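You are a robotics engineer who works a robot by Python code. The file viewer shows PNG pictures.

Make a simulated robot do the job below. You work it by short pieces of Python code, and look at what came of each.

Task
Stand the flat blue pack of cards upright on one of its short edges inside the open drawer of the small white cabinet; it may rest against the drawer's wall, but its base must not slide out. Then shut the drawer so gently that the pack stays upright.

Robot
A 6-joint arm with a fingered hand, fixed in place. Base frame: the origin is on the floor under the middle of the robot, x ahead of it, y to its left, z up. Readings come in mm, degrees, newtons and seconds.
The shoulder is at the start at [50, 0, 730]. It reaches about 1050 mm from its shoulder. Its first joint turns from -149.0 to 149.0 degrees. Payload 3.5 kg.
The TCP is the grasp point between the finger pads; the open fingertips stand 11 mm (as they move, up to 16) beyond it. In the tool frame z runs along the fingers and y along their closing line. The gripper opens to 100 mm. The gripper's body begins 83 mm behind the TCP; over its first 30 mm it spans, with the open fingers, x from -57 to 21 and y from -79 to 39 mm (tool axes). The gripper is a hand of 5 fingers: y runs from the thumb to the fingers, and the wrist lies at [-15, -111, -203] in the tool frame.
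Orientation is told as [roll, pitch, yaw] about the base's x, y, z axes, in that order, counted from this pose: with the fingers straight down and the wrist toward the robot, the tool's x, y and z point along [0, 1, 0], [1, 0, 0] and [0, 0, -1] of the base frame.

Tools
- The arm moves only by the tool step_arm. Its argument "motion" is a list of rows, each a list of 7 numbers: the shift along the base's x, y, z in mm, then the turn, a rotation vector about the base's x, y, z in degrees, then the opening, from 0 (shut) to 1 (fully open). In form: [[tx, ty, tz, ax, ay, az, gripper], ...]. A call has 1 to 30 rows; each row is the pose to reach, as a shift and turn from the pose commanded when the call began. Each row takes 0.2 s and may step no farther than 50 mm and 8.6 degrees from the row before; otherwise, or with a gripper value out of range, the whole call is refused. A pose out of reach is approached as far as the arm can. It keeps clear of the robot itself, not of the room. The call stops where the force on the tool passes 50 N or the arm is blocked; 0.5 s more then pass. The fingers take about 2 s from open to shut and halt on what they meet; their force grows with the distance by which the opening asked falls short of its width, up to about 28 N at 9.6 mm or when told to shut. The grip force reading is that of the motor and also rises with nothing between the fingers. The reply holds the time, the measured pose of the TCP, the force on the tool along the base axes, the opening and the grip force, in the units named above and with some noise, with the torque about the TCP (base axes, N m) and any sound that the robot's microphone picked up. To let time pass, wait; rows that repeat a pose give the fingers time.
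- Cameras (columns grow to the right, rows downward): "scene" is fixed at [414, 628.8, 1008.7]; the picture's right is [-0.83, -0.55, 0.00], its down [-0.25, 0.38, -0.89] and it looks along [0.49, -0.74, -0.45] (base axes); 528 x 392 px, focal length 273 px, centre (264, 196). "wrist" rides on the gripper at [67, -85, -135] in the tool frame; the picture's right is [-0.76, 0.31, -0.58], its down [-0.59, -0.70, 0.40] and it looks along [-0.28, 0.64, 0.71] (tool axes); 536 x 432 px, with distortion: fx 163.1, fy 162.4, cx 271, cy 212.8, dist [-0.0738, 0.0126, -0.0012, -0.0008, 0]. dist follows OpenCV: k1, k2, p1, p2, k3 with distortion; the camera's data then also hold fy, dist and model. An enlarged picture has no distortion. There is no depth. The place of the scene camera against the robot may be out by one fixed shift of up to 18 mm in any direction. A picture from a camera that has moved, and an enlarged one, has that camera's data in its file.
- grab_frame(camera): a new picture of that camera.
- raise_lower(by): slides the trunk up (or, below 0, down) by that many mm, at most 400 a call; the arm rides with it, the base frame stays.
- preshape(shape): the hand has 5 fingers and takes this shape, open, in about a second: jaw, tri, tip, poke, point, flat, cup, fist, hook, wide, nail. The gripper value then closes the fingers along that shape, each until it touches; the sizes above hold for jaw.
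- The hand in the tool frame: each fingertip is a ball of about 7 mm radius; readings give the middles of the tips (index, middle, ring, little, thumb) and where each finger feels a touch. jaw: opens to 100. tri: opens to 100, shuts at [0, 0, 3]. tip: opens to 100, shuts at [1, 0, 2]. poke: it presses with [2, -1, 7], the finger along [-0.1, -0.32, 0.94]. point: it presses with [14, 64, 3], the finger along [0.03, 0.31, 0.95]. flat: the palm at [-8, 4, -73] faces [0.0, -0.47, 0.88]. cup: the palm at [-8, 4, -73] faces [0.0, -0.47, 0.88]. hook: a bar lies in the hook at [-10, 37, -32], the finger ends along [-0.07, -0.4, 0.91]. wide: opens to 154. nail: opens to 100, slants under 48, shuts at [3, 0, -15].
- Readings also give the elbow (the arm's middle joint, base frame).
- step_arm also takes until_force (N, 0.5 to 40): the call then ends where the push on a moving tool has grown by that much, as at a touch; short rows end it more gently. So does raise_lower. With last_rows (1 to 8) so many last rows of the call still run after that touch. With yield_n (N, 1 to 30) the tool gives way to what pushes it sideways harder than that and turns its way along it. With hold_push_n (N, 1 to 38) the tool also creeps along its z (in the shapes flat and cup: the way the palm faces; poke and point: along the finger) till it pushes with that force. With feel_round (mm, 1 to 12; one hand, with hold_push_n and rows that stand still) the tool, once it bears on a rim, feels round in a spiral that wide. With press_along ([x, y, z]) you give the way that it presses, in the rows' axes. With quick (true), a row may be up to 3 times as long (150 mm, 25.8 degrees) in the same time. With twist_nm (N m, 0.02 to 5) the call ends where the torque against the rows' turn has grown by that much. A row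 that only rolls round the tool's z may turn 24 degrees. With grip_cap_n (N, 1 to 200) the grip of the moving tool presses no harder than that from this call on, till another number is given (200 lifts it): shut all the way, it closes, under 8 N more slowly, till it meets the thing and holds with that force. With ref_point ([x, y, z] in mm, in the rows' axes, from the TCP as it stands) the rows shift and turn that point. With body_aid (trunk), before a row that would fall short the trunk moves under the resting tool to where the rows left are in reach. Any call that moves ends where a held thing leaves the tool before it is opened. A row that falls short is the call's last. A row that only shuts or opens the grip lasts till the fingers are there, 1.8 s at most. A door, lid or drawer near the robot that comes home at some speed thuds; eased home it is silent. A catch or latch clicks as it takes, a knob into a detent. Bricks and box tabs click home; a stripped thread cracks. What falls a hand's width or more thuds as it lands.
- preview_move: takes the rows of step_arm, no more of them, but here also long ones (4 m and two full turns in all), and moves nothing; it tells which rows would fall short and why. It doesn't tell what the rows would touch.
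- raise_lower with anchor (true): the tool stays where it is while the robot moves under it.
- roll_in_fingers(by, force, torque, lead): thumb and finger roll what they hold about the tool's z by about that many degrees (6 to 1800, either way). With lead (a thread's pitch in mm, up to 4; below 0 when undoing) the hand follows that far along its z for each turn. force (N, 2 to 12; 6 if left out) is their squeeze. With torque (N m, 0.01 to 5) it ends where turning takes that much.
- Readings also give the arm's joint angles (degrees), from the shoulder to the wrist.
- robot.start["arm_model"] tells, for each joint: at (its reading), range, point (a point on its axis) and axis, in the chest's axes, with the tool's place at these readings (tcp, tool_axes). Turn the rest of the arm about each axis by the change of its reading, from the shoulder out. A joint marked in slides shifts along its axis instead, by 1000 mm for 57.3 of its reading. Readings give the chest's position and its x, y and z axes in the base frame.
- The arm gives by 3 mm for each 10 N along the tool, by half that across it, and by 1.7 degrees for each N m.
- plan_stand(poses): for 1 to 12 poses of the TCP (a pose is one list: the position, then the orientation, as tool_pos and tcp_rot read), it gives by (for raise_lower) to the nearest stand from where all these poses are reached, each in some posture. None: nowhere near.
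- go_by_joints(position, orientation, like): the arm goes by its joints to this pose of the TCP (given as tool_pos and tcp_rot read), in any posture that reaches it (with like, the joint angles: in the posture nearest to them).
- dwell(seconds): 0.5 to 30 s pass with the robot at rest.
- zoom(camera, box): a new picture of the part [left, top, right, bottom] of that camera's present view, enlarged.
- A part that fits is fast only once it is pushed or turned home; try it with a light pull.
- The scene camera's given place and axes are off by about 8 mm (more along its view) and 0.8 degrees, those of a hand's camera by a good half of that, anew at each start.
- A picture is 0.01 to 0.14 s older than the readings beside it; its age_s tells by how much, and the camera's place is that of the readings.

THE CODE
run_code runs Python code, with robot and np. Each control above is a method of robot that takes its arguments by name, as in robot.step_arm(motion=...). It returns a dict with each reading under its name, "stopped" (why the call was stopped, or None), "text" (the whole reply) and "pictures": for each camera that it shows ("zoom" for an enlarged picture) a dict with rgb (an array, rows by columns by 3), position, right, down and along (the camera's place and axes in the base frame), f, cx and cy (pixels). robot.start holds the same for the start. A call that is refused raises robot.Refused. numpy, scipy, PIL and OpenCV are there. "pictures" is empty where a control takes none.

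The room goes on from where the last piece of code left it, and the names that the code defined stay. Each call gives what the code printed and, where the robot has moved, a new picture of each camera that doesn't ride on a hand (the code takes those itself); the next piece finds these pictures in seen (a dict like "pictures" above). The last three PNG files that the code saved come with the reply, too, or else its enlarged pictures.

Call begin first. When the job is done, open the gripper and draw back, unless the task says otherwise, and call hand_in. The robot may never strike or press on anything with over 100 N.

Request:
begin()

```text
The code runs in /workdir/runs/start0.
time_s: 0.0
tool_pos: [392.8, -476.6, 720.7]
tcp_rot: [0.0, 0.0, 0.0]
ft_force: [1.3, 0.5, 0.1]
wrist_torque: [0.0, 0.01, 0.02]
finger_gap: 100.0
gripper_force: 0.1
shape: jaw
fingertips: [[5.6, 55.2, -0.1], [-10.9, 57.5, 3.8], [-28.6, 56.4, -0.3], [-42.8, 53.1, -21.3], [0.5, -57.6, 3.4]]
joint angles: [64.6, 109.7, 0.0, 5.6, 32.9, -91.5, -58.3]
elbow: [243.0, -408.4, 893.9]
trunk travel left (down, up): [-225.0, 485.0]
chest position: [0.4, 0.5, 730.6]
chest axes: [[1.0, 0.0, 0.0], [0.0, 1.0, 0.0005], [0.0, -0.0005, 1.0]]
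at 0 s; pictures: scene
```

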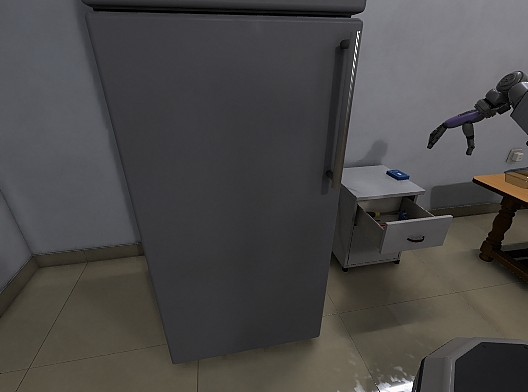

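```python
import numpy as np, cv2
from PIL import Image
print(robot.start.keys())
print(robot.start['arm_model'])
print(robot.start['text'])
r=robot.zoom(camera='scene', box=[330,140,470,280])
z=r['pictures']['zoom']
print({k:v for k,v in z.items() if k!='rgb'}, z['rgb'].shape)
Image.fromarray(z['rgb']).save('z1.png')
r=robot.grab_frame(camera='wrist')
w=r['pictures']['wrist']
print({k:v for k,v in w.items() if k!='rgb'}, w['rgb'].shape)
Image.fromarray(w['rgb']).resize((1072,864),Image.LANCZOS).save('w1.png')
```

```text
dict_keys(['stopped', 'text', 'time_s', 'tool_pos', 'tcp_rot', 'ft_force', 'wrist_torque', 'finger_gap', 'gripper_force', 'shape', 'fingertips', 'joint angles', 'elbow', 'trunk travel left (down, up)', 'chest position', 'chest axes', 'pictures', 'arm_model'])
{'at': [64.64, 109.67, 0.0, 5.62, 32.93, -91.49, -58.34], 'range': [[-147.0, 147.0], [38.0, 138.0], [0.0, 0.0], [0.0, 19.0], [-164.0, 164.0], [-115.0, 115.0], [-172.0, 172.0]], 'point': [[50.0, 0.3, -129.7], [50.0, 0.4, 0.3], [195.2, -305.9, 121.6], [242.8, -406.3, 161.4], [242.8, -406.3, 161.4], [283.2, -491.4, 195.1], [322.3, -491.4, 143.2]], 'axis': [[0.0, -0.0005, -1.0], [-0.9036, -0.4284, 0.0002], [0.0, 0.0, 0.0], [0.4034, -0.8507, 0.337], [0.4034, -0.8507, 0.337], [-0.68, -0.5252, -0.5116], [0.6015, -0.0007, -0.7988]], 'slides': [False, False, False, True, False, False, False], 'tcp': [394.3, -476.5, -7.9], 'tool_axes': [[0.0002, 1.0, -0.0007], [1.0, -0.0002, -0.0003], [-0.0003, -0.0007, -1.0]]}
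time_s: 0.0
tool_pos: [392.8, -476.6, 720.7]
tcp_rot: [0.0, 0.0, 0.0]
ft_force: [1.3, 0.5, 0.1]
wrist_torque: [0.0, 0.01, 0.02]
finger_gap: 100.0
gripper_force: 0.1
shape: jaw
fingertips: [[5.6, 55.2, -0.1], [-10.9, 57.5, 3.8], [-28.6, 56.4, -0.3], [-42.8, 53.1, -21.3], [0.5, -57.6, 3.4]]
joint angles: [64.6, 109.7, 0.0, 5.6, 32.9, -91.5, -58.3]
elbow: [243.0, -408.4, 893.9]
trunk travel left (down, up): [-225.0, 485.0]
chest position: [0.4, 0.5, 730.6]
chest axes: [[1.0, 0.0, 0.0], [0.0, 1.0, 0.0005], [0.0, -0.0005, 1.0]]
{'position': array([ 414. ,  628.8, 1008.7]), 'right': array([-0.8328, -0.5535,  0.    ]), 'down': array([-0.2499,  0.3761, -0.8922]), 'along': array([ 0.4939, -0.7431, -0.4516]), 'f': 763.3, 'cx': -116.8, 'cy': 156.8, 'age_s': 0.103} (392, 528, 3)
{'position': array([ 308.3, -411.2,  854.2]), 'right': array([ 0.3066, -0.7574,  0.5765]), 'down': array([-0.7038, -0.5881, -0.3985]), 'along': array([ 0.6409, -0.2835, -0.7133]), 'f': 163.1, 'cx': 271.0, 'cy': 212.8, 'fy': 162.4, 'dist': array([-0.0738,  0.0126, -0.0012, -0.0008,  0.    ]), 'model': 'radial', 'age_s': 0.121} (432, 536, 3)
at 0 s; pictures: z1.png, w1.png
```

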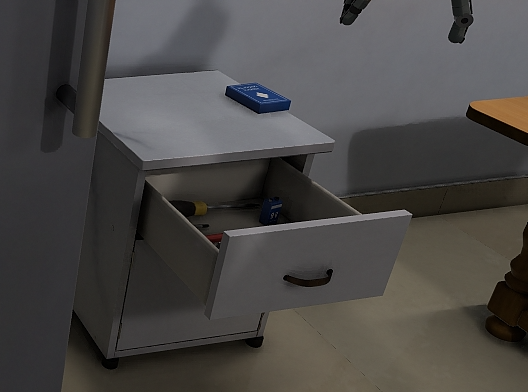

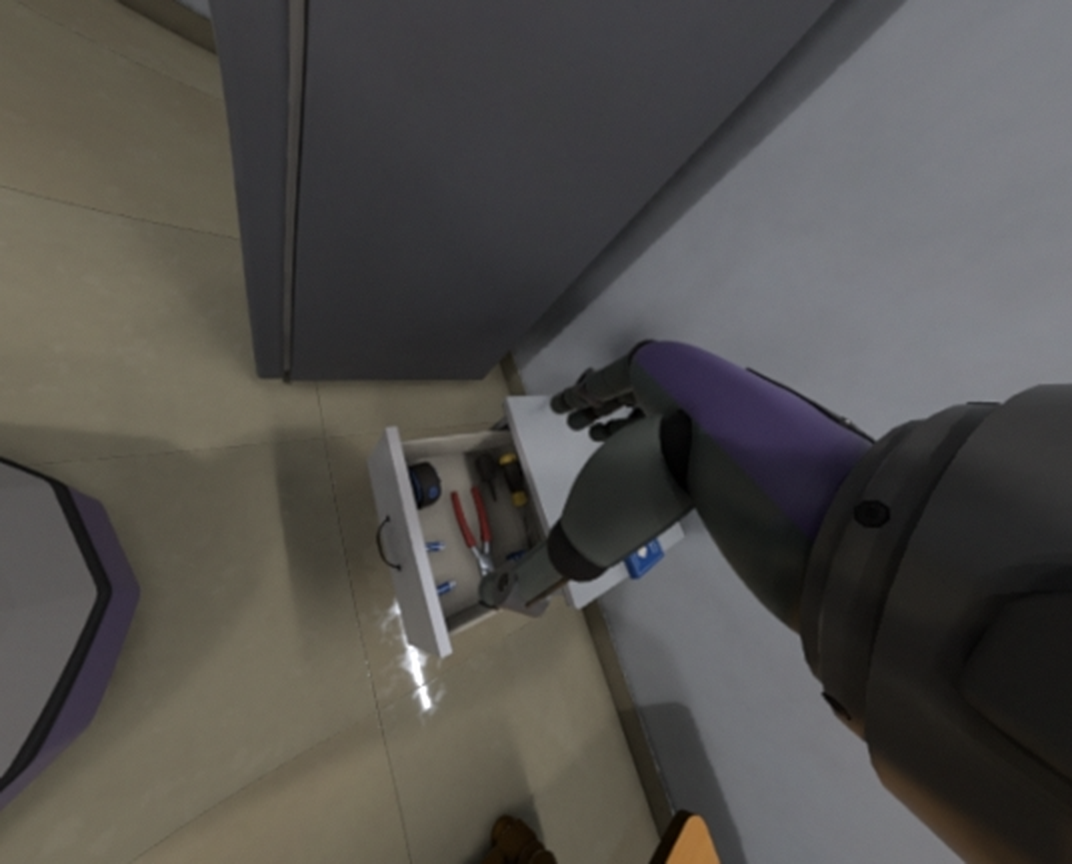

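```python
import pickle
P={}
def zoom(cam,box,name,scale=2):
    r=robot.zoom(camera=cam, box=box)
    z=r['pictures']['zoom']; P[name]=z
    im=Image.fromarray(z['rgb'])
    if scale!=1: im=im.resize((im.width*scale,im.height*scale),Image.BICUBIC)
    im.save(name+'.png')
    z['scale']=scale
    return z
def grab(cam,name,scale=2):
    r=robot.grab_frame(camera=cam)
    z=r['pictures'][cam]; P[name]=z
    im=Image.fromarray(z['rgb'])
    if scale!=1: im=im.resize((im.width*scale,im.height*scale),Image.BICUBIC)
    im.save(name+'.png')
    z['scale']=scale
    return z
def ray(name,u,v):
    z=P[name]; s=z.get('scale',1)
    u=(u+0.5)/s-0.5; v=(v+0.5)/s-0.5
    fy=z.get('fy',z['f'])
    if 'dist' in z and z['dist'] is not None:
        K=np.array([[z['f'],0,z['cx']],[0,fy,z['cy']],[0,0,1.]])
        p=cv2.undistortPointsIter(np.array([[[u,v]]],float),K,np.array(z['dist'],float),None,None,(3,100,1e-9))[0,0]
        x,y=p
    else:
        x=(u-z['cx'])/z['f']; y=(v-z['cy'])/fy
    d=np.array(z['right'])*x+np.array(z['down'])*y+np.array(z['along'])
    return np.array(z['position'],float), d/np.linalg.norm(d)
def proj(name,p):
    z=P[name]; s=z.get('scale',1)
    q=np.array(p,float)-z['position']
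    c=np.array([q@z['right'],q@z['down'],q@z['along']])
    x,y=c[0]/c[2],c[1]/c[2]
    fy=z.get('fy',z['f'])
    if 'dist' in z and z['dist'] is not None:
        k1,k2,p1,p2,k3=z['dist']; r2=x*x+y*y
        rad=1+k1*r2+k2*r2*r2+k3*r2**3
        x,y=x*rad+2*p1*x*y+p2*(r2+2*x*x), y*rad+p1*(r2+2*y*y)+2*p2*x*y
    u=x*z['f']+z['cx']; v=y*fy+z['cy']
    return np.array([(u+0.5)*s-0.5,(v+0.5)*s-0.5])
def tri(*obs):
    A=np.zeros((3,3)); b=np.zeros(3); rs=[]
    for n,u,v in obs:
        o,d=ray(n,u,v); M=np.eye(3)-np.outer(d,d); A+=M; b+=M@o; rs.append((o,M))
    p=np.linalg.solve(A,b)
    return p.round(1), [round(float(np.linalg.norm(M@(p-o))),1) for o,M in rs]
def onz(name,u,v,zz):
    o,d=ray(name,u,v); return (o+d*(zz-o[2])/d[2]).round(1)
z=zoom('scene',[335,155,465,252],'s1')
print({k:v for k,v in z.items() if k!='rgb'}, z['rgb'].shape)
z=zoom('wrist',[170,180,360,333],'w2')
print({k:v for k,v in z.items() if k!='rgb'}, z['rgb'].shape)
z=zoom('scene',[370,160,430,205],'s2')
```

```text
{'position': array([ 414. ,  628.8, 1008.7]), 'right': array([-0.8328, -0.5535,  0.    ]), 'down': array([-0.2499,  0.3761, -0.8922]), 'along': array([ 0.4939, -0.7431, -0.4516]), 'f': 1101.6, 'cx': -285.6, 'cy': 165.7, 'age_s': 0.103, 'scale': 2} (392, 528, 3)
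{'position': array([ 308.3, -411.2,  854.2]), 'right': array([ 0.3066, -0.7574,  0.5765]), 'down': array([-0.7038, -0.5881, -0.3985]), 'along': array([ 0.6409, -0.2835, -0.7133]), 'f': 430.8, 'cx': 284.9, 'cy': 90.6, 'age_s': 0.121, 'scale': 2} (434, 536, 3)
at 0 s; pictures: s1.png, w2.png, s2.png
```

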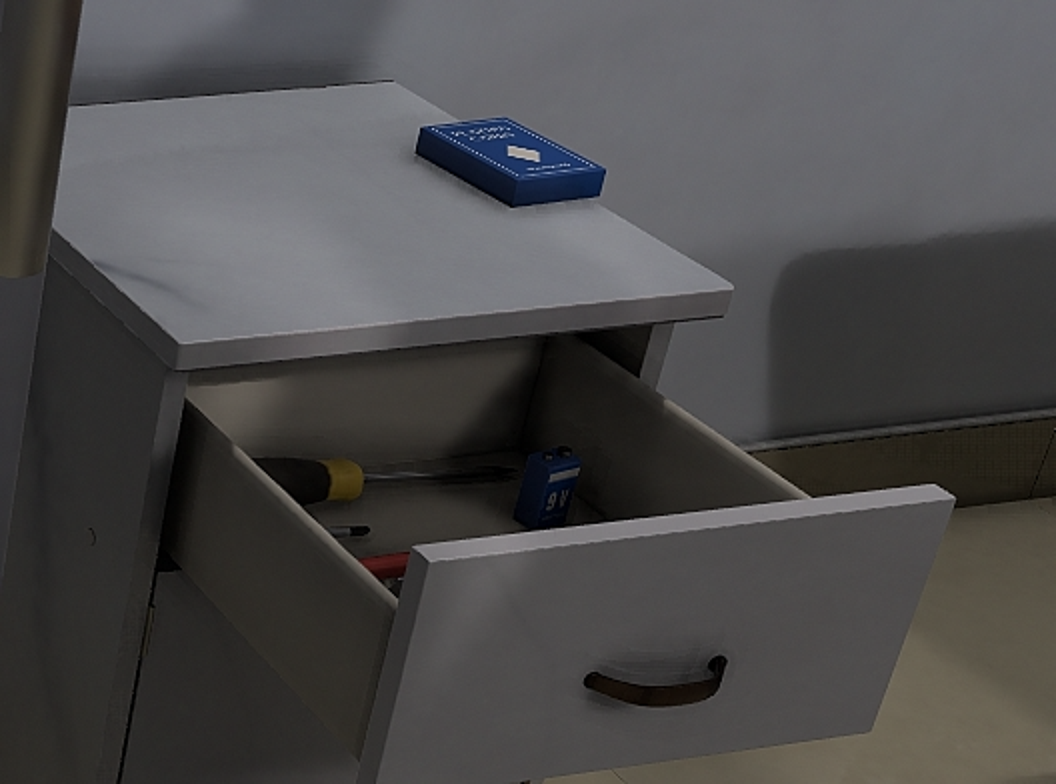

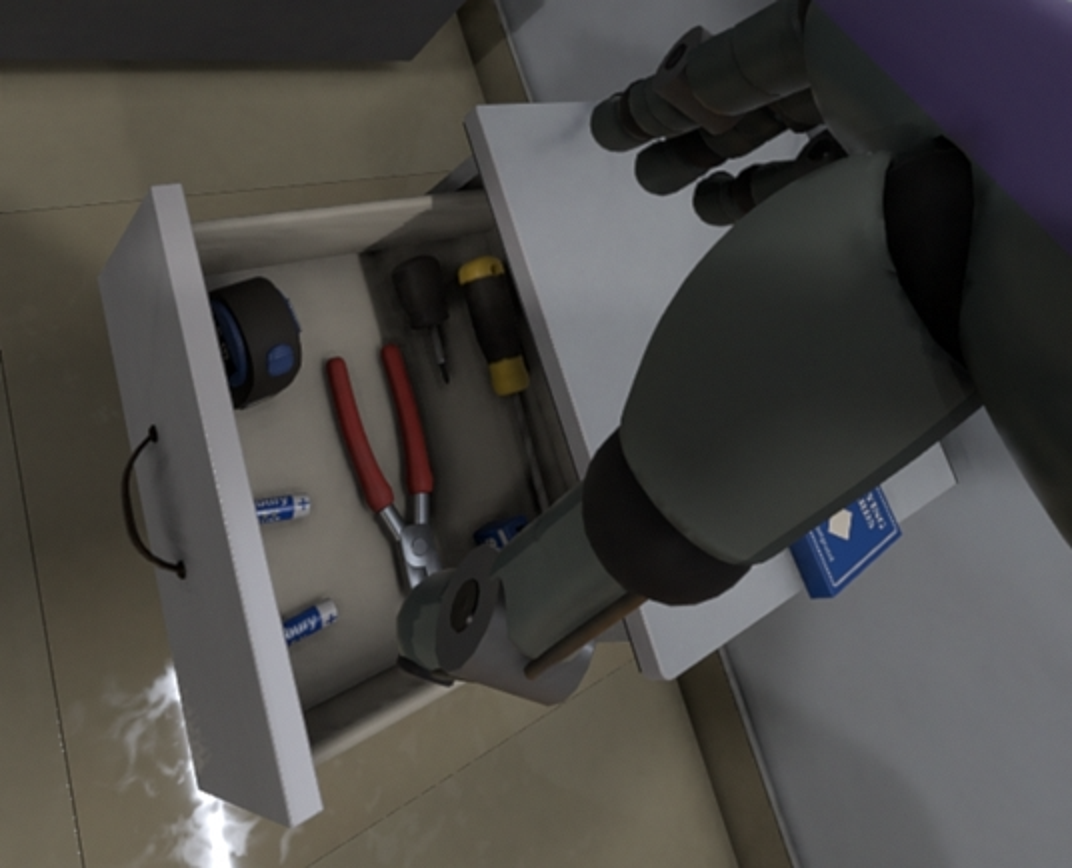

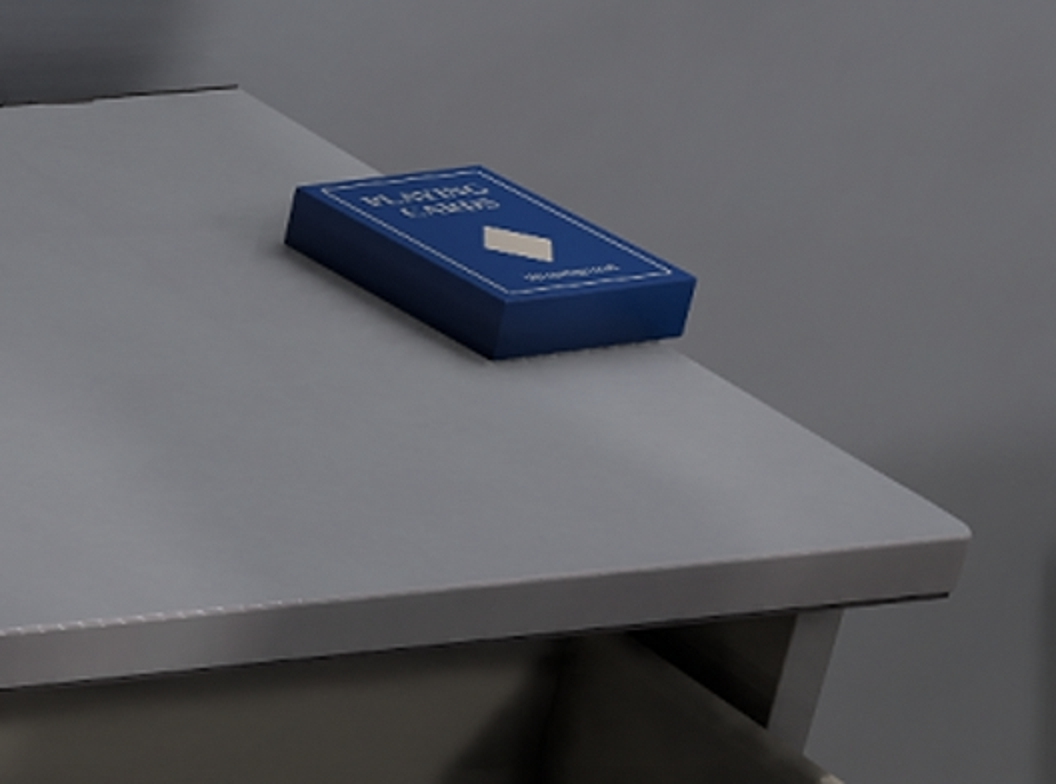

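```python
pts={'topFL':[('s1',180,345),('w2',477,105)],'topFR':[('s1',733,286),('w2',668,680)],'topBR':[('s1',393,81),('w2',957,482)],
'dfLo':[('s1',428,562),('w2',152,186)],'dfLi':[('s1',413,546),('w2',181,184)],'dfRo':[('s1',956,498),('w2',291,826)],'dfRi':[('s1',935,484),('w2',322,810)],
'dfRbot':[('s1',872,732),('w2',199,788)],
'hL':[('s1',592,681),('w2',153,433)],'hR':[('s1',718,663),('w2',181,570)],
'pkFR':[('s1',606,169),('w2',832,596)],'pkBR':[('s1',507,117),('w2',901,533)],'scrY':[('s1',361,480),('w2',511,391)],'stub':[('s1',369,530),('w2',447,382)]}
for k,v in pts.items(): print(k,tri(*v))
```

```text
topFL (array([ 665.7, -490.7,  458.8]), [0.5, 0.5])
topFR (array([ 424.1, -722.6,  467.2]), [2.5, 2.5])
topBR (array([ 655.8, -949.8,  469.9]), [1.7, 1.7])
dfLo (array([ 511.1, -376.8,  436.1]), [2.3, 2.3])
dfLi (array([ 520.1, -386.4,  436.9]), [2.3, 2.3])
dfRo (array([ 307.9, -575.3,  440.5]), [5.7, 5.7])
dfRi (array([ 316.9, -584.9,  440.9]), [5.4, 5.4])
dfRbot (array([ 307.9, -577. ,  296.1]), [6.5, 6.5])
hL (array([ 434. , -450.4,  354.1]), [3.8, 3.8])
hR (array([ 383.9, -499.6,  355.7]), [4.4, 4.4])
pkFR (array([ 505.5, -809. ,  489.2]), [0.6, 0.6])
pkBR (array([ 571.3, -864.7,  490. ]), [0.5, 0.5])
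scrY (array([ 583.2, -642. ,  327.5]), [3.0, 3.0])
stub (array([ 566.7, -598.1,  319.7]), [2.2, 2.2])
at 0 s; pictures: none, as the robot has not moved
```

```python
from scipy.spatial.transform import Rotation as Rot
R0=np.array([[0,1,0],[1,0,0],[0,0,-1.]]).T
def rpy2R(rpy): return Rot.from_euler('xyz',rpy,degrees=True).as_matrix()@R0
def R2rpy(R): return Rot.from_matrix(R@R0.T).as_euler('xyz',degrees=True)
am=robot.start['arm_model']
def fk(q,chest=(0.4,0.5,730.6)):
    T=np.eye(4)
    for i in range(7):
        a=np.array(am['axis'][i]); 
        if np.linalg.norm(a)<.5: continue
        a=a/np.linalg.norm(a); p=np.array(am['point'][i]); d=q[i]-am['at'][i]
        Ti=np.eye(4)
        if am['slides'][i]: Ti[:3,3]=a*d*1000/57.3
        else:
            Ri=Rot.from_rotvec(a*np.radians(d)).as_matrix(); Ti[:3,:3]=Ri; Ti[:3,3]=p-Ri@p
        T=T@Ti
    p=T[:3,:3]@np.array(am['tcp'])+T[:3,3]+np.array(chest)
    R=T[:3,:3]@np.array(am['tool_axes']).T
    return p,R
print(fk(robot.start['joint angles']))
for n,(u,v) in {'fr front':(258,377),'fr body':(290,380),'fr back':(484,379)}.items():
    P['w1']=dict(w,scale=2)
    print(n,onz('w1',u,v,0),onz('w1',u,v,30))
P['s0']=dict(robot.start['pictures']['scene'],scale=1)
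print('fridge door corner',tri(('s0',320,336),('w1',258,377)))
print('table corner',tri(('s0',473,177),('w1',690,815)))
print('wall/floor', onz('w1',510,390,0), onz('w1',660,830,0))
z=zoom('scene',[408,55,528,165],'s3')
```

```text
(array([ 394.79435939, -475.47178648,  722.83017285]), array([[ 1.46622299e-04,  9.99999867e-01, -6.12356629e-04],
       [ 9.99999896e-01, -1.46930312e-04, -8.45887938e-04],
       [-8.45917851e-04, -6.12372417e-04, -9.99999745e-01]]))
fr front [648.6 -44.6   0. ] [636.7 -57.5  30. ]
fr body [687.2 -94.8   0. ] [ 673.9 -105.9   30. ]
fr back [1082.7 -480.7    0. ] [1055.5 -478.2   30. ]
fridge door corner (array([622.1, -68.3,  55.3]), [4.3, 4.3])
table corner (array([ 248.4, -967.4,  488.2]), [4.5, 4.5])
wall/floor [1118.  -578.8   -0. ] [  132.1 -1572.6     0. ]
at 0 s; pictures: s3.png
```

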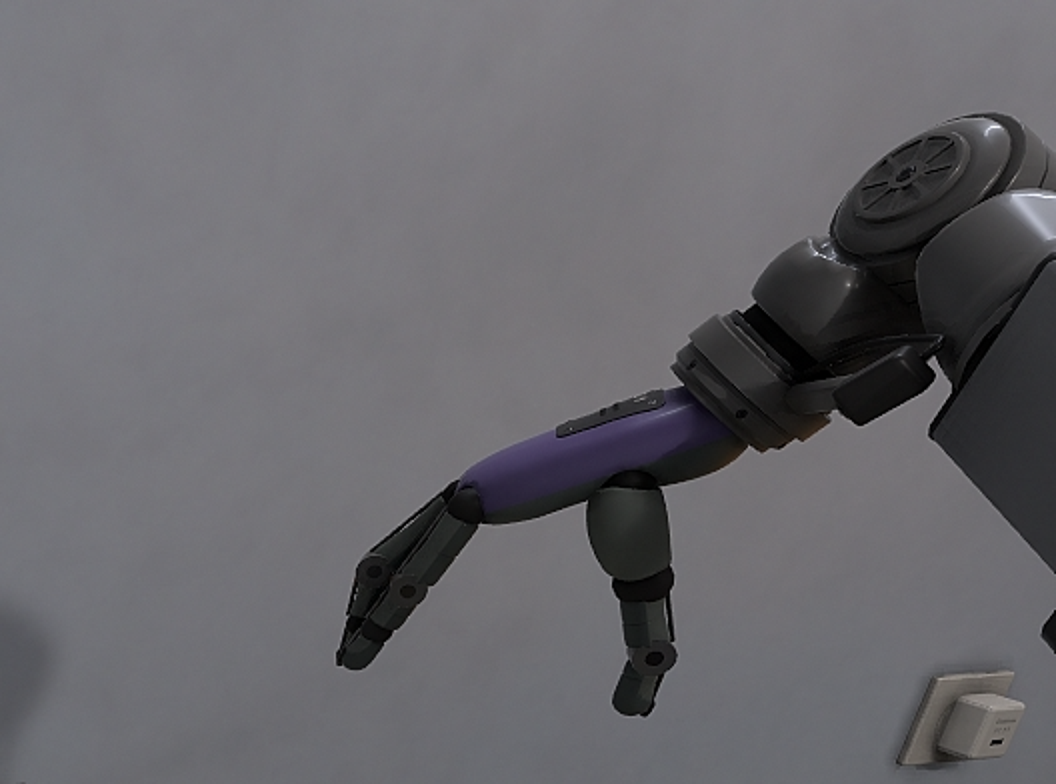

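```python
S={'r':robot.start,'g':1.0}
def upd(r,show=True):
    S['r']=r
    if show: print({k:r.get(k) for k in ['time_s','tool_pos','tcp_rot','ft_force','wrist_torque','finger_gap','gripper_force','joint angles','stopped']})
    return r
def cur():
    r=S['r']; return np.array(r['tool_pos'],float), rpy2R(r['tcp_rot'])
def rows_to(p,R=None,g=None,step=30,astep=6,hold=0):
    p0,Rc=cur()
    if R is None: R=Rc
    if g is None: g=S['g']
    dp=np.array(p,float)-p0; rv=np.degrees(Rot.from_matrix(R@Rc.T).as_rotvec())
    n=int(max(1,np.ceil(np.linalg.norm(dp)/step),np.ceil(np.linalg.norm(rv)/astep)))
    rows=[list(dp*(i/n))+list(rv*(i/n))+[g] for i in range(1,n+1)]
    rows+= [rows[-1]]*hold
    return [[float(x) for x in r] for r in rows]
def move(p,R=None,g=None,step=30,astep=6,hold=0,show=True,**kw):
    rows=rows_to(p,R,g,step,astep,hold)
    assert len(rows)<=30,len(rows)
    if g is not None: S['g']=g
    return upd(robot.step_arm(motion=rows,**kw),show)
def prev(p,R=None,g=None,step=30,astep=6):
    r=robot.preview_move(motion=rows_to(p,R,g,step,astep)); print(r['text']); return r
prev([570,-610,640],rpy2R([0,0,0]))
r=move([570,-610,640],rpy2R([0,0,0]),hold=2)
print(r['text'])
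grab('wrist','w3')
z=zoom('wrist',[40,190,300,400],'w3z')
```

```text
every row is in reach
fingertips at the last pose, as now bent (base frame): [[627.0, -604.0, 641.0], [629.0, -621.0, 637.0], [629.0, -638.0, 641.0], [625.0, -653.0, 662.0], [514.0, -610.0, 638.0]]
{'time_s': 3.0, 'tool_pos': [571.0, -609.7, 642.7], 'tcp_rot': [0.1, 0.0, 0.0], 'ft_force': [-0.7, 0.4, -0.5], 'wrist_torque': [0.03, -0.03, 0.02], 'finger_gap': 100.0, 'gripper_force': 0.1, 'joint angles': [56.7, 98.8, 0.0, 15.8, 30.9, -78.2, -57.5], 'stopped': None}
time_s: 3.0
tool_pos: [571.0, -609.7, 642.7]
tcp_rot: [0.1, 0.0, 0.0]
ft_force: [-0.7, 0.4, -0.5]
mean force: [0.25, -0.26, -0.14]
wrist_torque: [0.03, -0.03, 0.02]
finger_gap: 100.0
gripper_force: 0.1
shape: jaw
fingertips: [[5.6, 55.2, -0.1], [-10.9, 57.5, 3.8], [-28.6, 56.4, -0.3], [-42.8, 53.1, -21.3], [0.5, -57.6, 3.4]]
joint angles: [56.7, 98.8, 0.0, 15.8, 30.9, -78.2, -57.5]
elbow: [403.9, -543.6, 830.2]
joints allow a turn about the tool's z of: [140.0, -10.0]
trunk travel left (down, up): [-225.0, 485.0]
chest position: [0.7, 0.3, 730.6]
chest axes: [[1.0, 0.0, -0.0004], [0.0, 1.0, 0.0008], [0.0004, -0.0008, 1.0]]
at 3 s; pictures: scene, w3.png, w3z.png
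```

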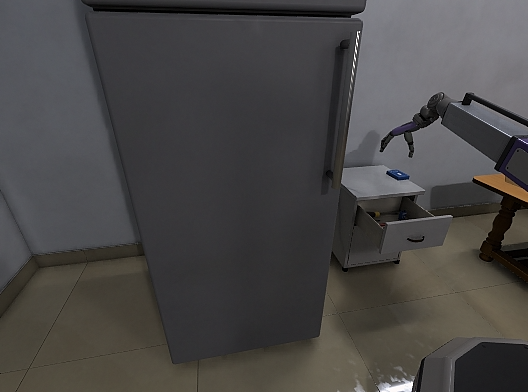

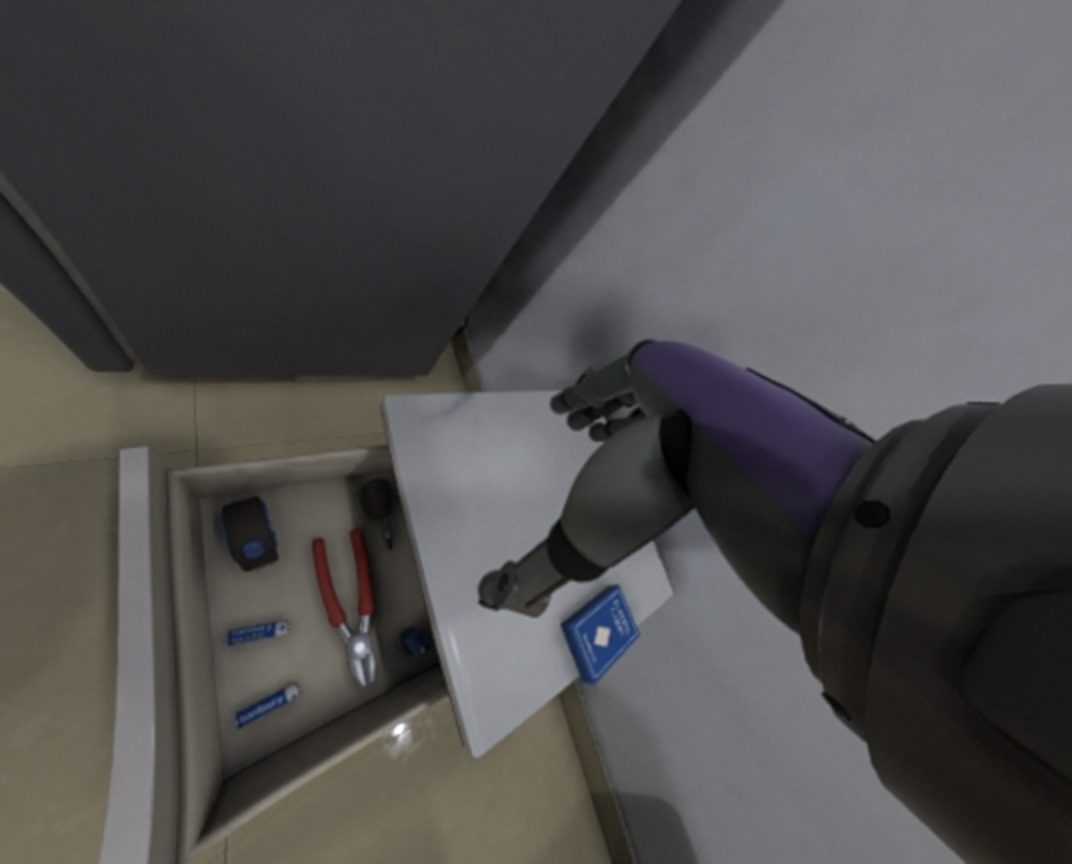

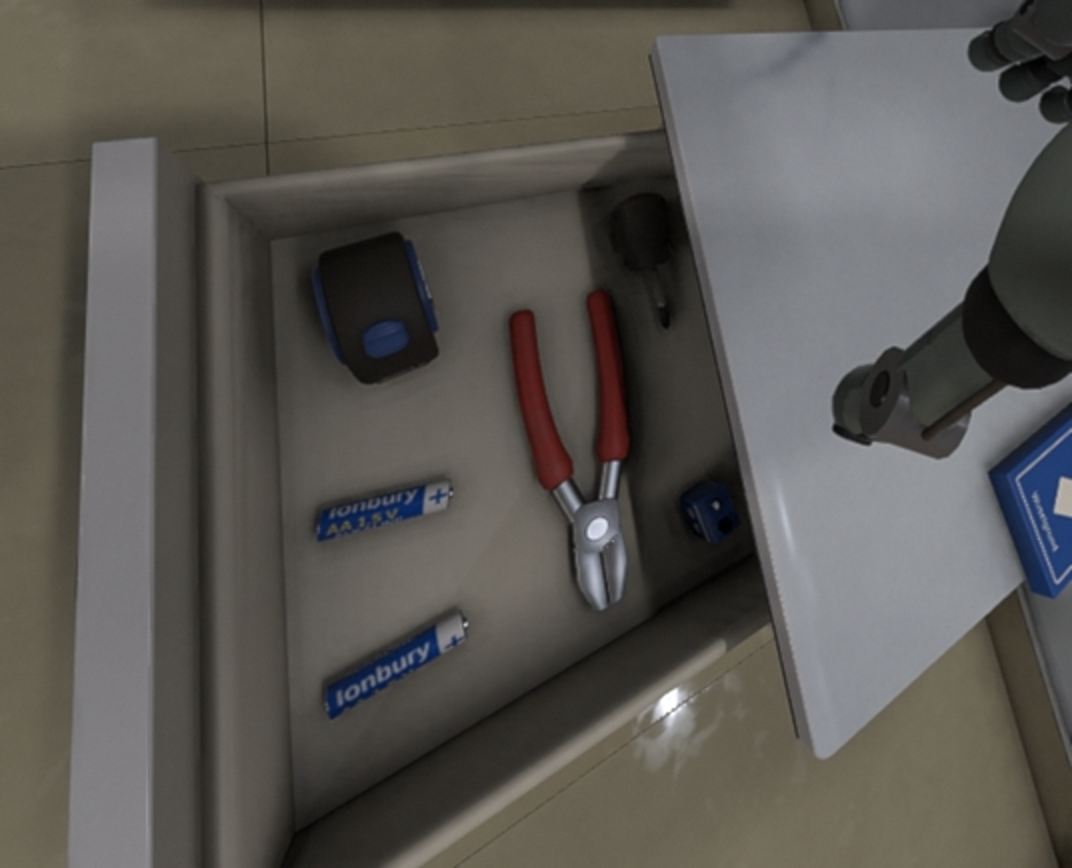

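```python
z=zoom('wrist',[250,275,350,356],'w3p')
z=zoom('scene',[368,80,528,200],'s4')
z=zoom('wrist',[10,200,290,432],'w3y')
```

```text
at 3 s; pictures: w3p.png, s4.png, w3y.png
```

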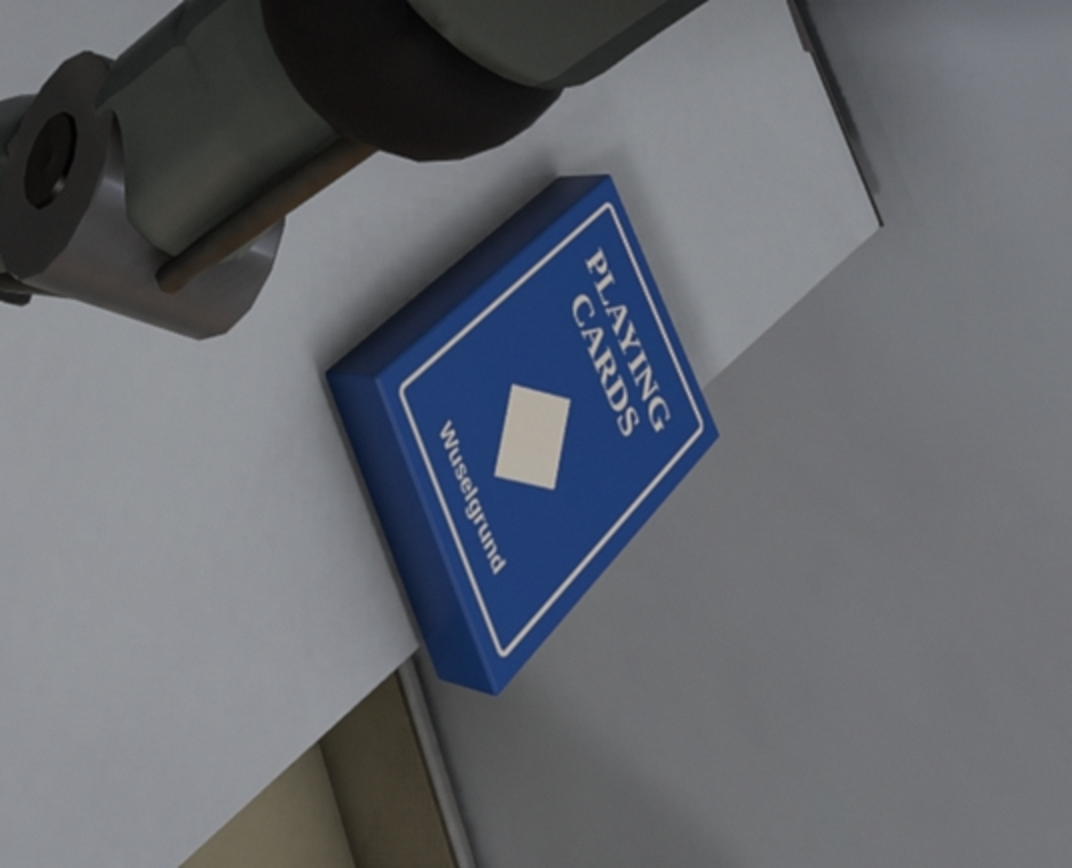

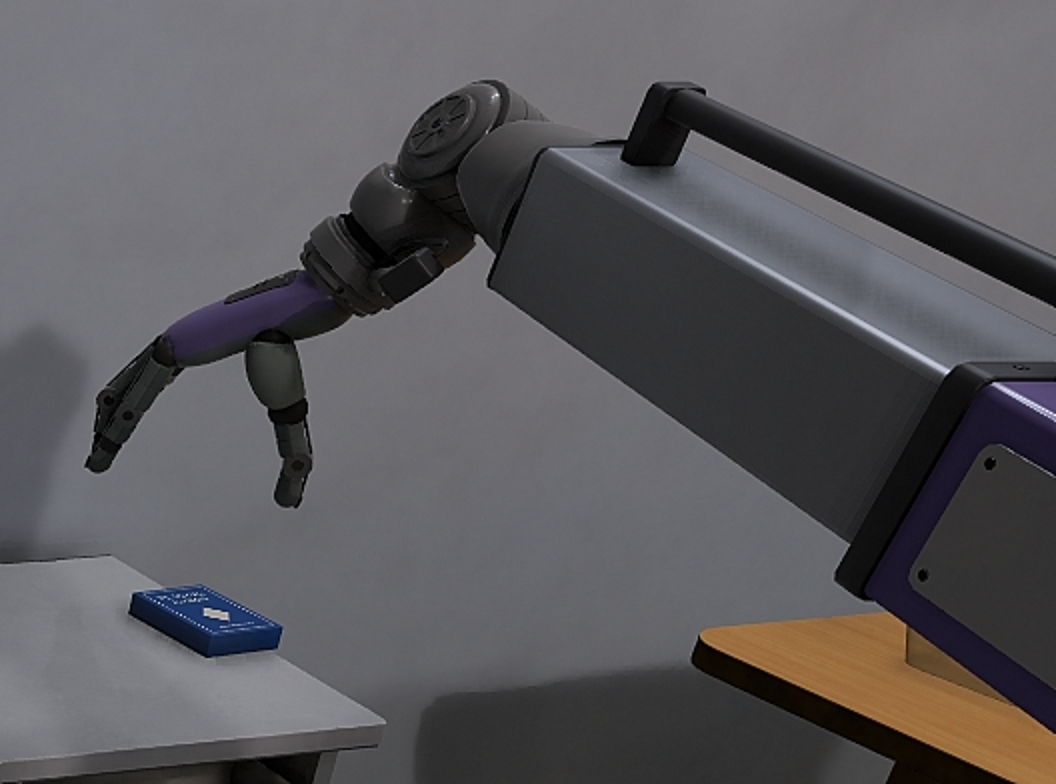

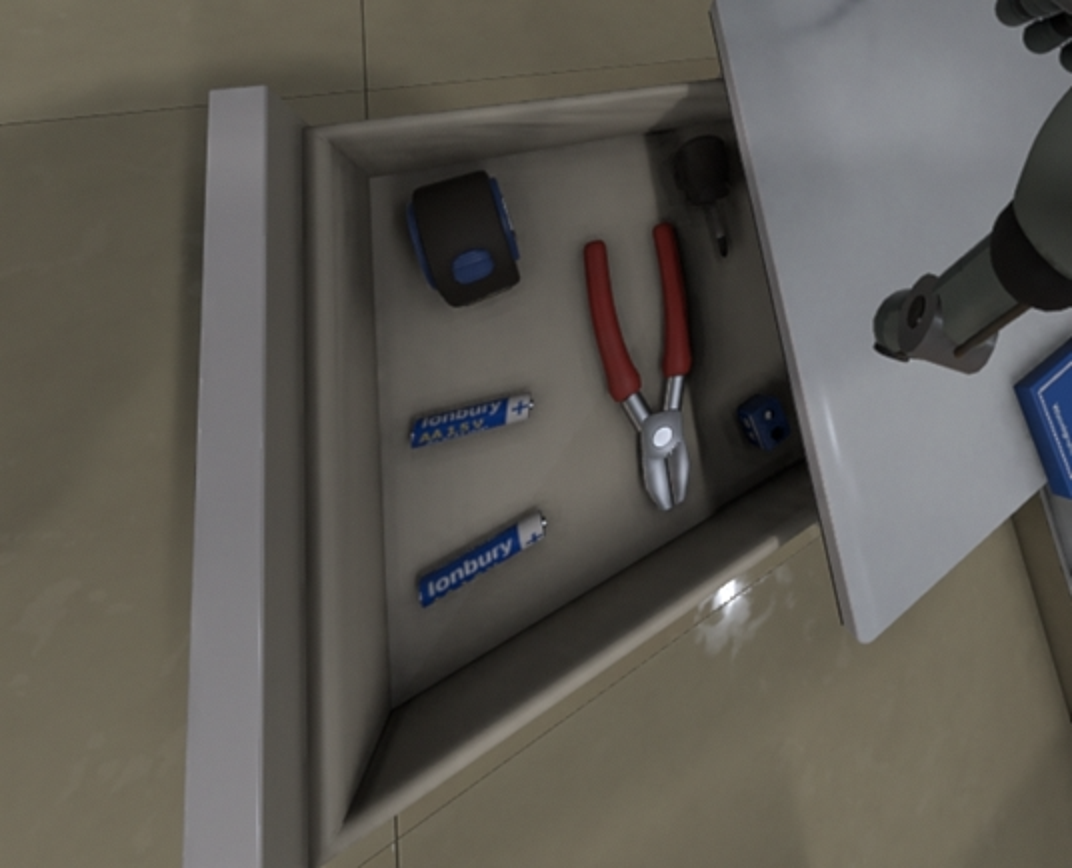

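```python
pts={'topFL':[('w2',477,105),('w3z',656,37),('s1',180,345)],'topFR':[('w2',668,680),('w3z',823,758),('s1',733,286)],'topBR':[('w2',957,482),('w3p',883,225),('s1',393,81)],
'dfLo':[('w2',152,186),('w3z',93,143),('s1',428,562)],'dfLi':[('w2',181,184),('w3z',156,138),('s1',413,546)],
'pkFR':[('w2',832,596),('w3p',497,695),('s2',697,279)],'pkBR':[('w2',901,533),('w3p',719,435),('s2',480,166)],
'stub':[('w2',447,382),('w3z',666,328),('s1',369,530)],
'bat1+':[('w2',311,505),('w3z',453,492)],'bat2+':[('w2',337,608),('w3z',468,624)],'pivot':[('w2',420,545),('w3z',597,528)],'pl1':[('w2',335,358),('w3z',521,311)],'pl2':[('w2',390,346),('w3z',598,291)],
'tapebtn':[('w2',281,359),('w3z',385,338)]}
for k,v in pts.items(): print(k,tri(*v[:2]),tri(*v) if len(v)>2 else '')
for k,v in {'pkFL':[('w3p',378,377),('s2',504,303)],'pkBL':[('w3p',610,176),('s2',297,186)],'pkFLb':[('w3p',326,374),('s2',493,360)],'pkBLb':[('w3p',558,177),('s2',284,244)],'pkFRb':[('w3p',440,679),('s2',683,336)]}.items(): print(k,tri(*v))
```

```text
topFL (array([ 676.8, -493. ,  447.5]), [0.2, 0.2]) (array([ 668.1, -493. ,  457.7]), [1.9, 3.1, 2.3])
topFR (array([ 434.1, -743.3,  443. ]), [0.0, 0.0]) (array([ 429.3, -732.7,  459.7]), [2.2, 7.4, 7.7])
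topBR (array([ 678.4, -987. ,  442.9]), [1.0, 1.0]) (array([ 658.2, -950.6,  470.1]), [3.6, 4.3, 1.5])
dfLo (array([ 518.8, -375.8,  426.4]), [0.6, 0.6]) (array([ 514.1, -378.1,  434.2]), [1.3, 4.6, 4.8])
dfLi (array([ 529.1, -385.6,  425.3]), [0.7, 0.7]) (array([ 523.4, -388.2,  434.7]), [1.6, 5.1, 5.1])
pkFR (array([ 520.6, -839.7,  462.8]), [1.0, 1.0]) (array([ 511.1, -818.9,  483.9]), [2.7, 7.1, 5.9])
pkBR (array([ 590.6, -899.5,  462.9]), [1.1, 1.1]) (array([ 576.4, -870.9,  487.3]), [3.1, 5.9, 3.5])
stub (array([ 578.5, -605.6,  300.4]), [0.0, 0.0]) (array([ 570.3, -601.7,  316.9]), [1.9, 5.1, 5.1])
bat1+ (array([ 460.3, -557.5,  302.4]), [0.9, 0.9]) 
bat2+ (array([ 416.7, -601.9,  303.2]), [0.1, 0.1]) 
pivot (array([ 469.9, -633.2,  308.3]), [0.0, 0.0]) 
pl1 (array([ 548.7, -525.2,  301.1]), [0.6, 0.6]) 
pl2 (array([ 578.4, -555.1,  299.8]), [0.8, 0.8]) 
tapebtn (array([ 505.9, -486.2,  357.9]), [0.5, 0.5]) 
pkFL (array([ 553.2, -773.8,  484.2]), [5.1, 5.1])
pkBL (array([ 618. , -824.5,  488.6]), [3.1, 3.1])
pkFLb (array([ 552.8, -773.9,  466.6]), [5.3, 5.3])
pkBLb (array([ 618.7, -826. ,  469.6]), [3.5, 3.5])
pkFRb (array([ 511.7, -821.5,  466.3]), [6.5, 6.5])
at 3 s; pictures: none, as the robot has not moved
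```

```python
from scipy.optimize import least_squares
idx=[0,1,3,4,5,6]
lo=np.array([r[0] for r in am['range']]); hi=np.array([r[1] for r in am['range']])
def ik(p,R,q0=None,cz=730.6):
    q0=np.array(S['r']['joint angles'] if q0 is None else q0,float)
    def f(x):
        q=np.zeros(7); q[idx]=x
        pp,RR=fk(q,(0.4,0.5,cz))
        return np.r_[pp-p,200*Rot.from_matrix(RR@R.T).as_rotvec()]
    s=least_squares(f,q0[idx]); q=np.zeros(7); q[idx]=s.x
    return q.round(1), bool(np.all(q>=lo-1e-6)&np.all(q<=hi+1e-6)), round(s.cost,2)
def az(a): return np.array([np.cos(np.radians(a)),np.sin(np.radians(a)),0])
UP=np.array([0,0,1.])
def Rgrasp(yaz,th):
    # tool y horizontal at azimuth yaz; th>0 tilts fingers toward the tool's +x side (at th=0)
    y=az(yaz); z0=-UP; x0=np.cross(y,z0); t=np.radians(th)
    z=z0*np.cos(t)+x0*np.sin(t); x=np.cross(y,z)
    return np.array([x,y,z]).T
for p,R in [([540,-680,620],Rgrasp(-45,0)),([520,-720,620],Rgrasp(-90,10)),([500,-740,600],Rgrasp(-130,25)),([550,-825,455],Rgrasp(-130,50))]:
    print(ik(np.array(p,float),R))
prev([540,-680,620],Rgrasp(-45,0))
r=move([540,-680,620],Rgrasp(-45,0),hold=2)
grab('wrist','w4')
```

```text
(array([ 56.9,  97.1,   0. ,  14.8,   8.1, -61. , -13.5]), True, np.float64(0.0))
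(array([ 55.5,  96.6,   0. ,  15.2, -15. , -61.4,  40.9]), True, np.float64(0.0))
(array([ 53.1,  93.6,   0. ,  15. , -34.1, -65.3,  92.1]), True, np.float64(0.0))
(array([ 55. ,  78.5,   0. ,  17.8, 130. ,  33.5, -55.8]), True, np.float64(0.0))
every row is in reach
fingertips at the last pose, as now bent (base frame): [[584.0, -715.0, 618.0], [573.0, -729.0, 614.0], [561.0, -741.0, 618.0], [548.0, -748.0, 639.0], [499.0, -640.0, 615.0]]
{'time_s': 5.1, 'tool_pos': [539.7, -680.2, 618.5], 'tcp_rot': [0.2, 0.0, -44.7], 'ft_force': [-1.3, 0.2, -0.1], 'wrist_torque': [0.0, 0.02, 0.0], 'finger_gap': 100.0, 'gripper_force': 0.0, 'joint angles': [56.8, 97.2, 0.0, 14.7, 8.3, -61.1, -13.7], 'stopped': None}
at 5 s; pictures: scene, w4.png
```

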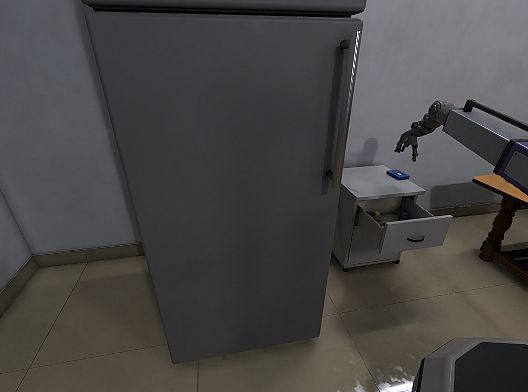

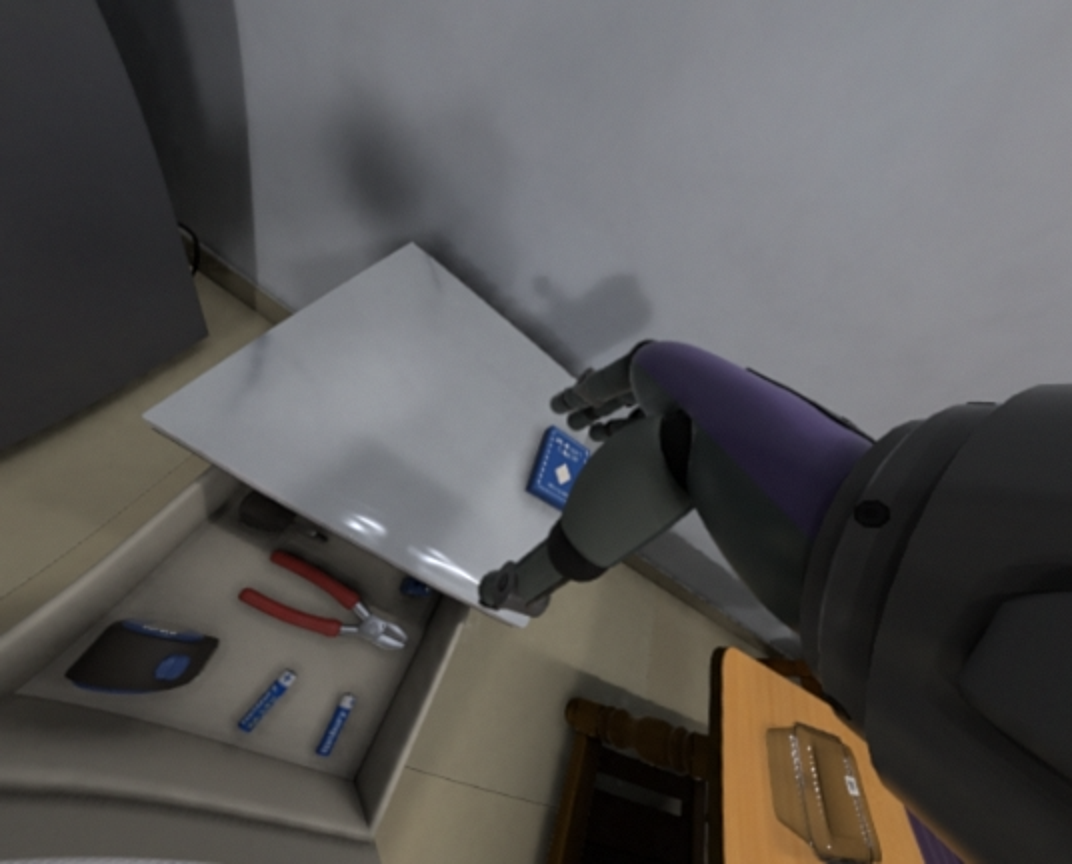

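```python
z=zoom('wrist',[60,110,320,320],'w4z')
z=zoom('wrist',[20,230,260,424],'w4y')
prev([505,-735,605],Rgrasp(-120,20))
r=move([505,-735,605],Rgrasp(-120,20),hold=2)
grab('wrist','w5')
```

```text
every row is in reach
fingertips at the last pose, as now bent (base frame): [[483.0, -786.0, 607.0], [469.0, -780.0, 597.0], [454.0, -771.0, 595.0], [438.0, -757.0, 610.0], [536.0, -686.0, 602.0]]
{'time_s': 8.4, 'tool_pos': [506.1, -734.6, 605.0], 'tcp_rot': [19.7, -0.1, -120.3], 'ft_force': [0.5, -0.4, -0.3], 'wrist_torque': [0.01, 0.01, -0.01], 'finger_gap': 100.0, 'gripper_force': 0.1, 'joint angles': [53.5, 94.7, 0.0, 15.1, -29.5, -65.2, 78.8], 'stopped': None}
at 8 s; pictures: scene, w4z.png, w4y.png, w5.png
```

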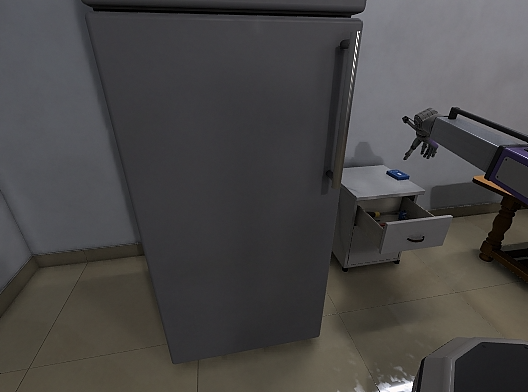

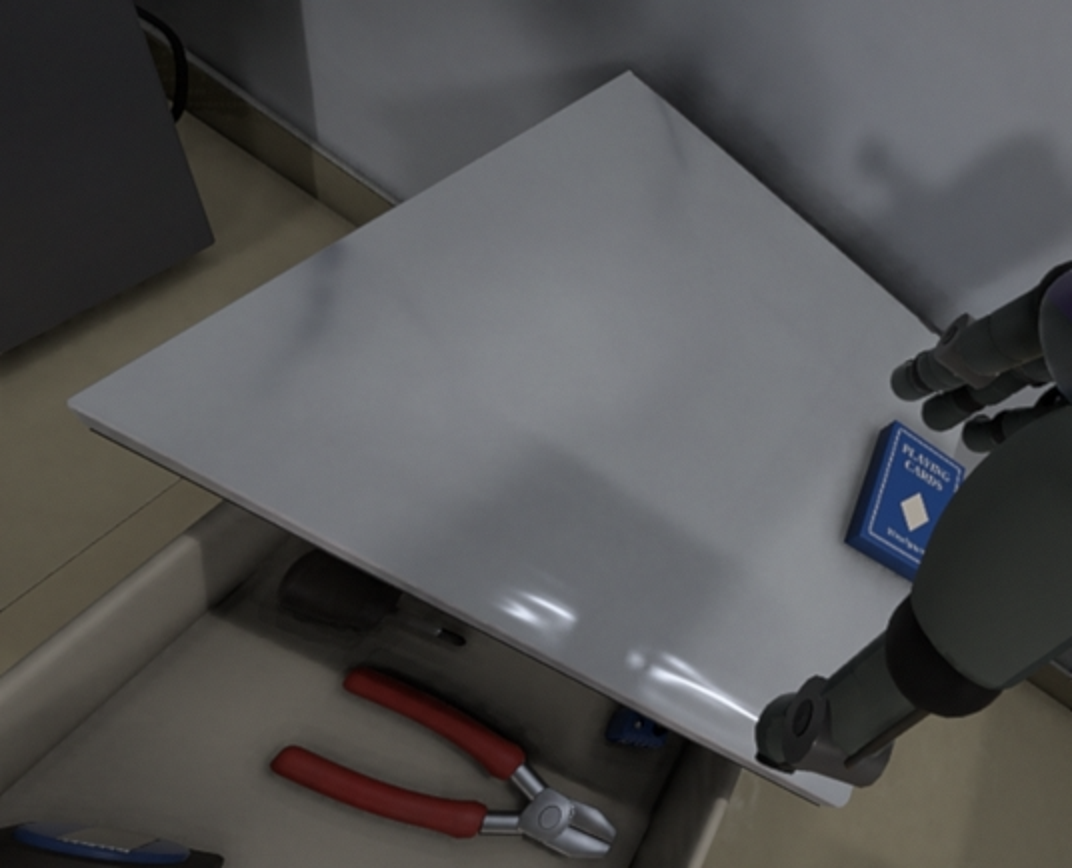

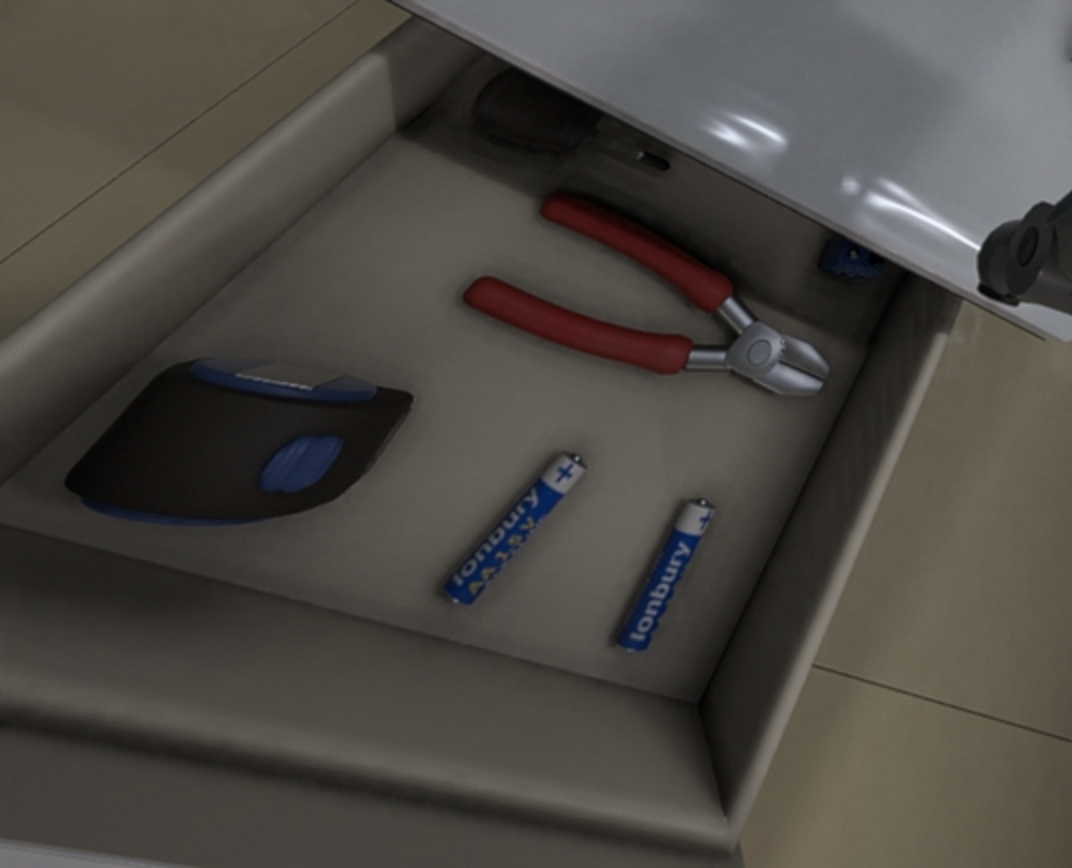

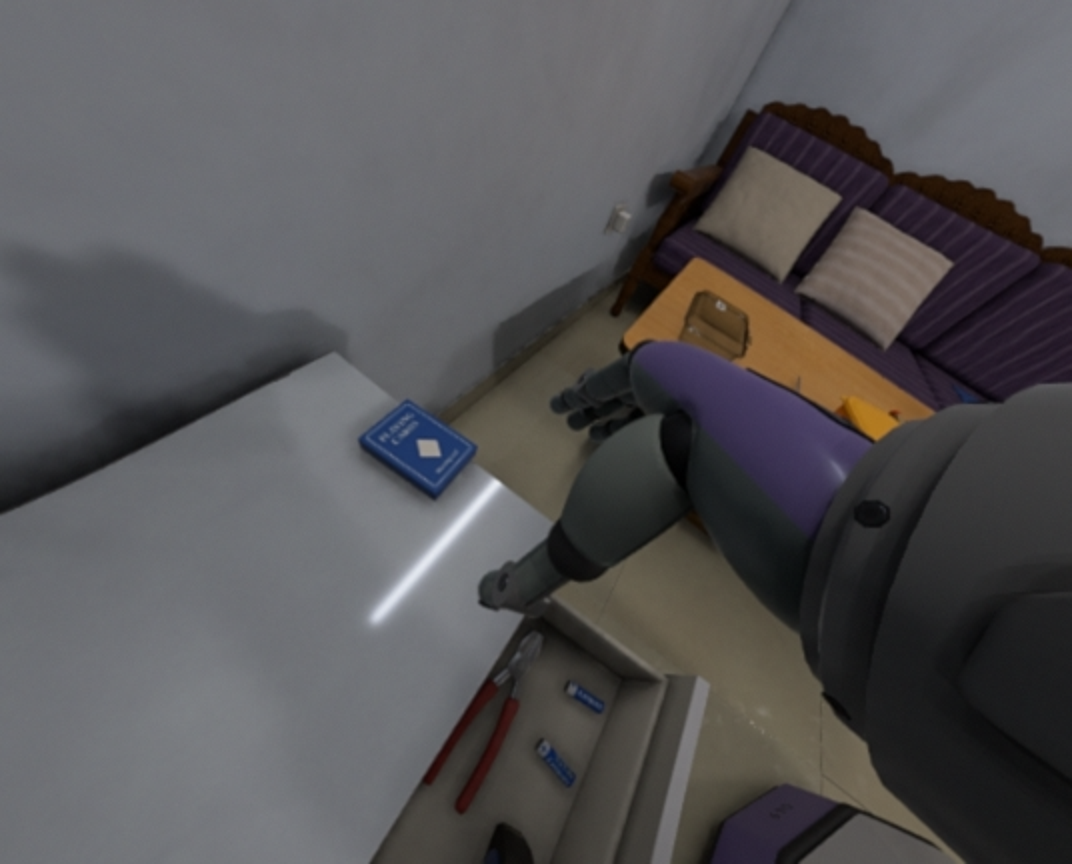

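```python
z=zoom('wrist',[155,168,255,249],'w5p')
z=zoom('wrist',[200,290,370,427],'w5d')
```

```text
at 8 s; pictures: w5p.png, w5d.png
```

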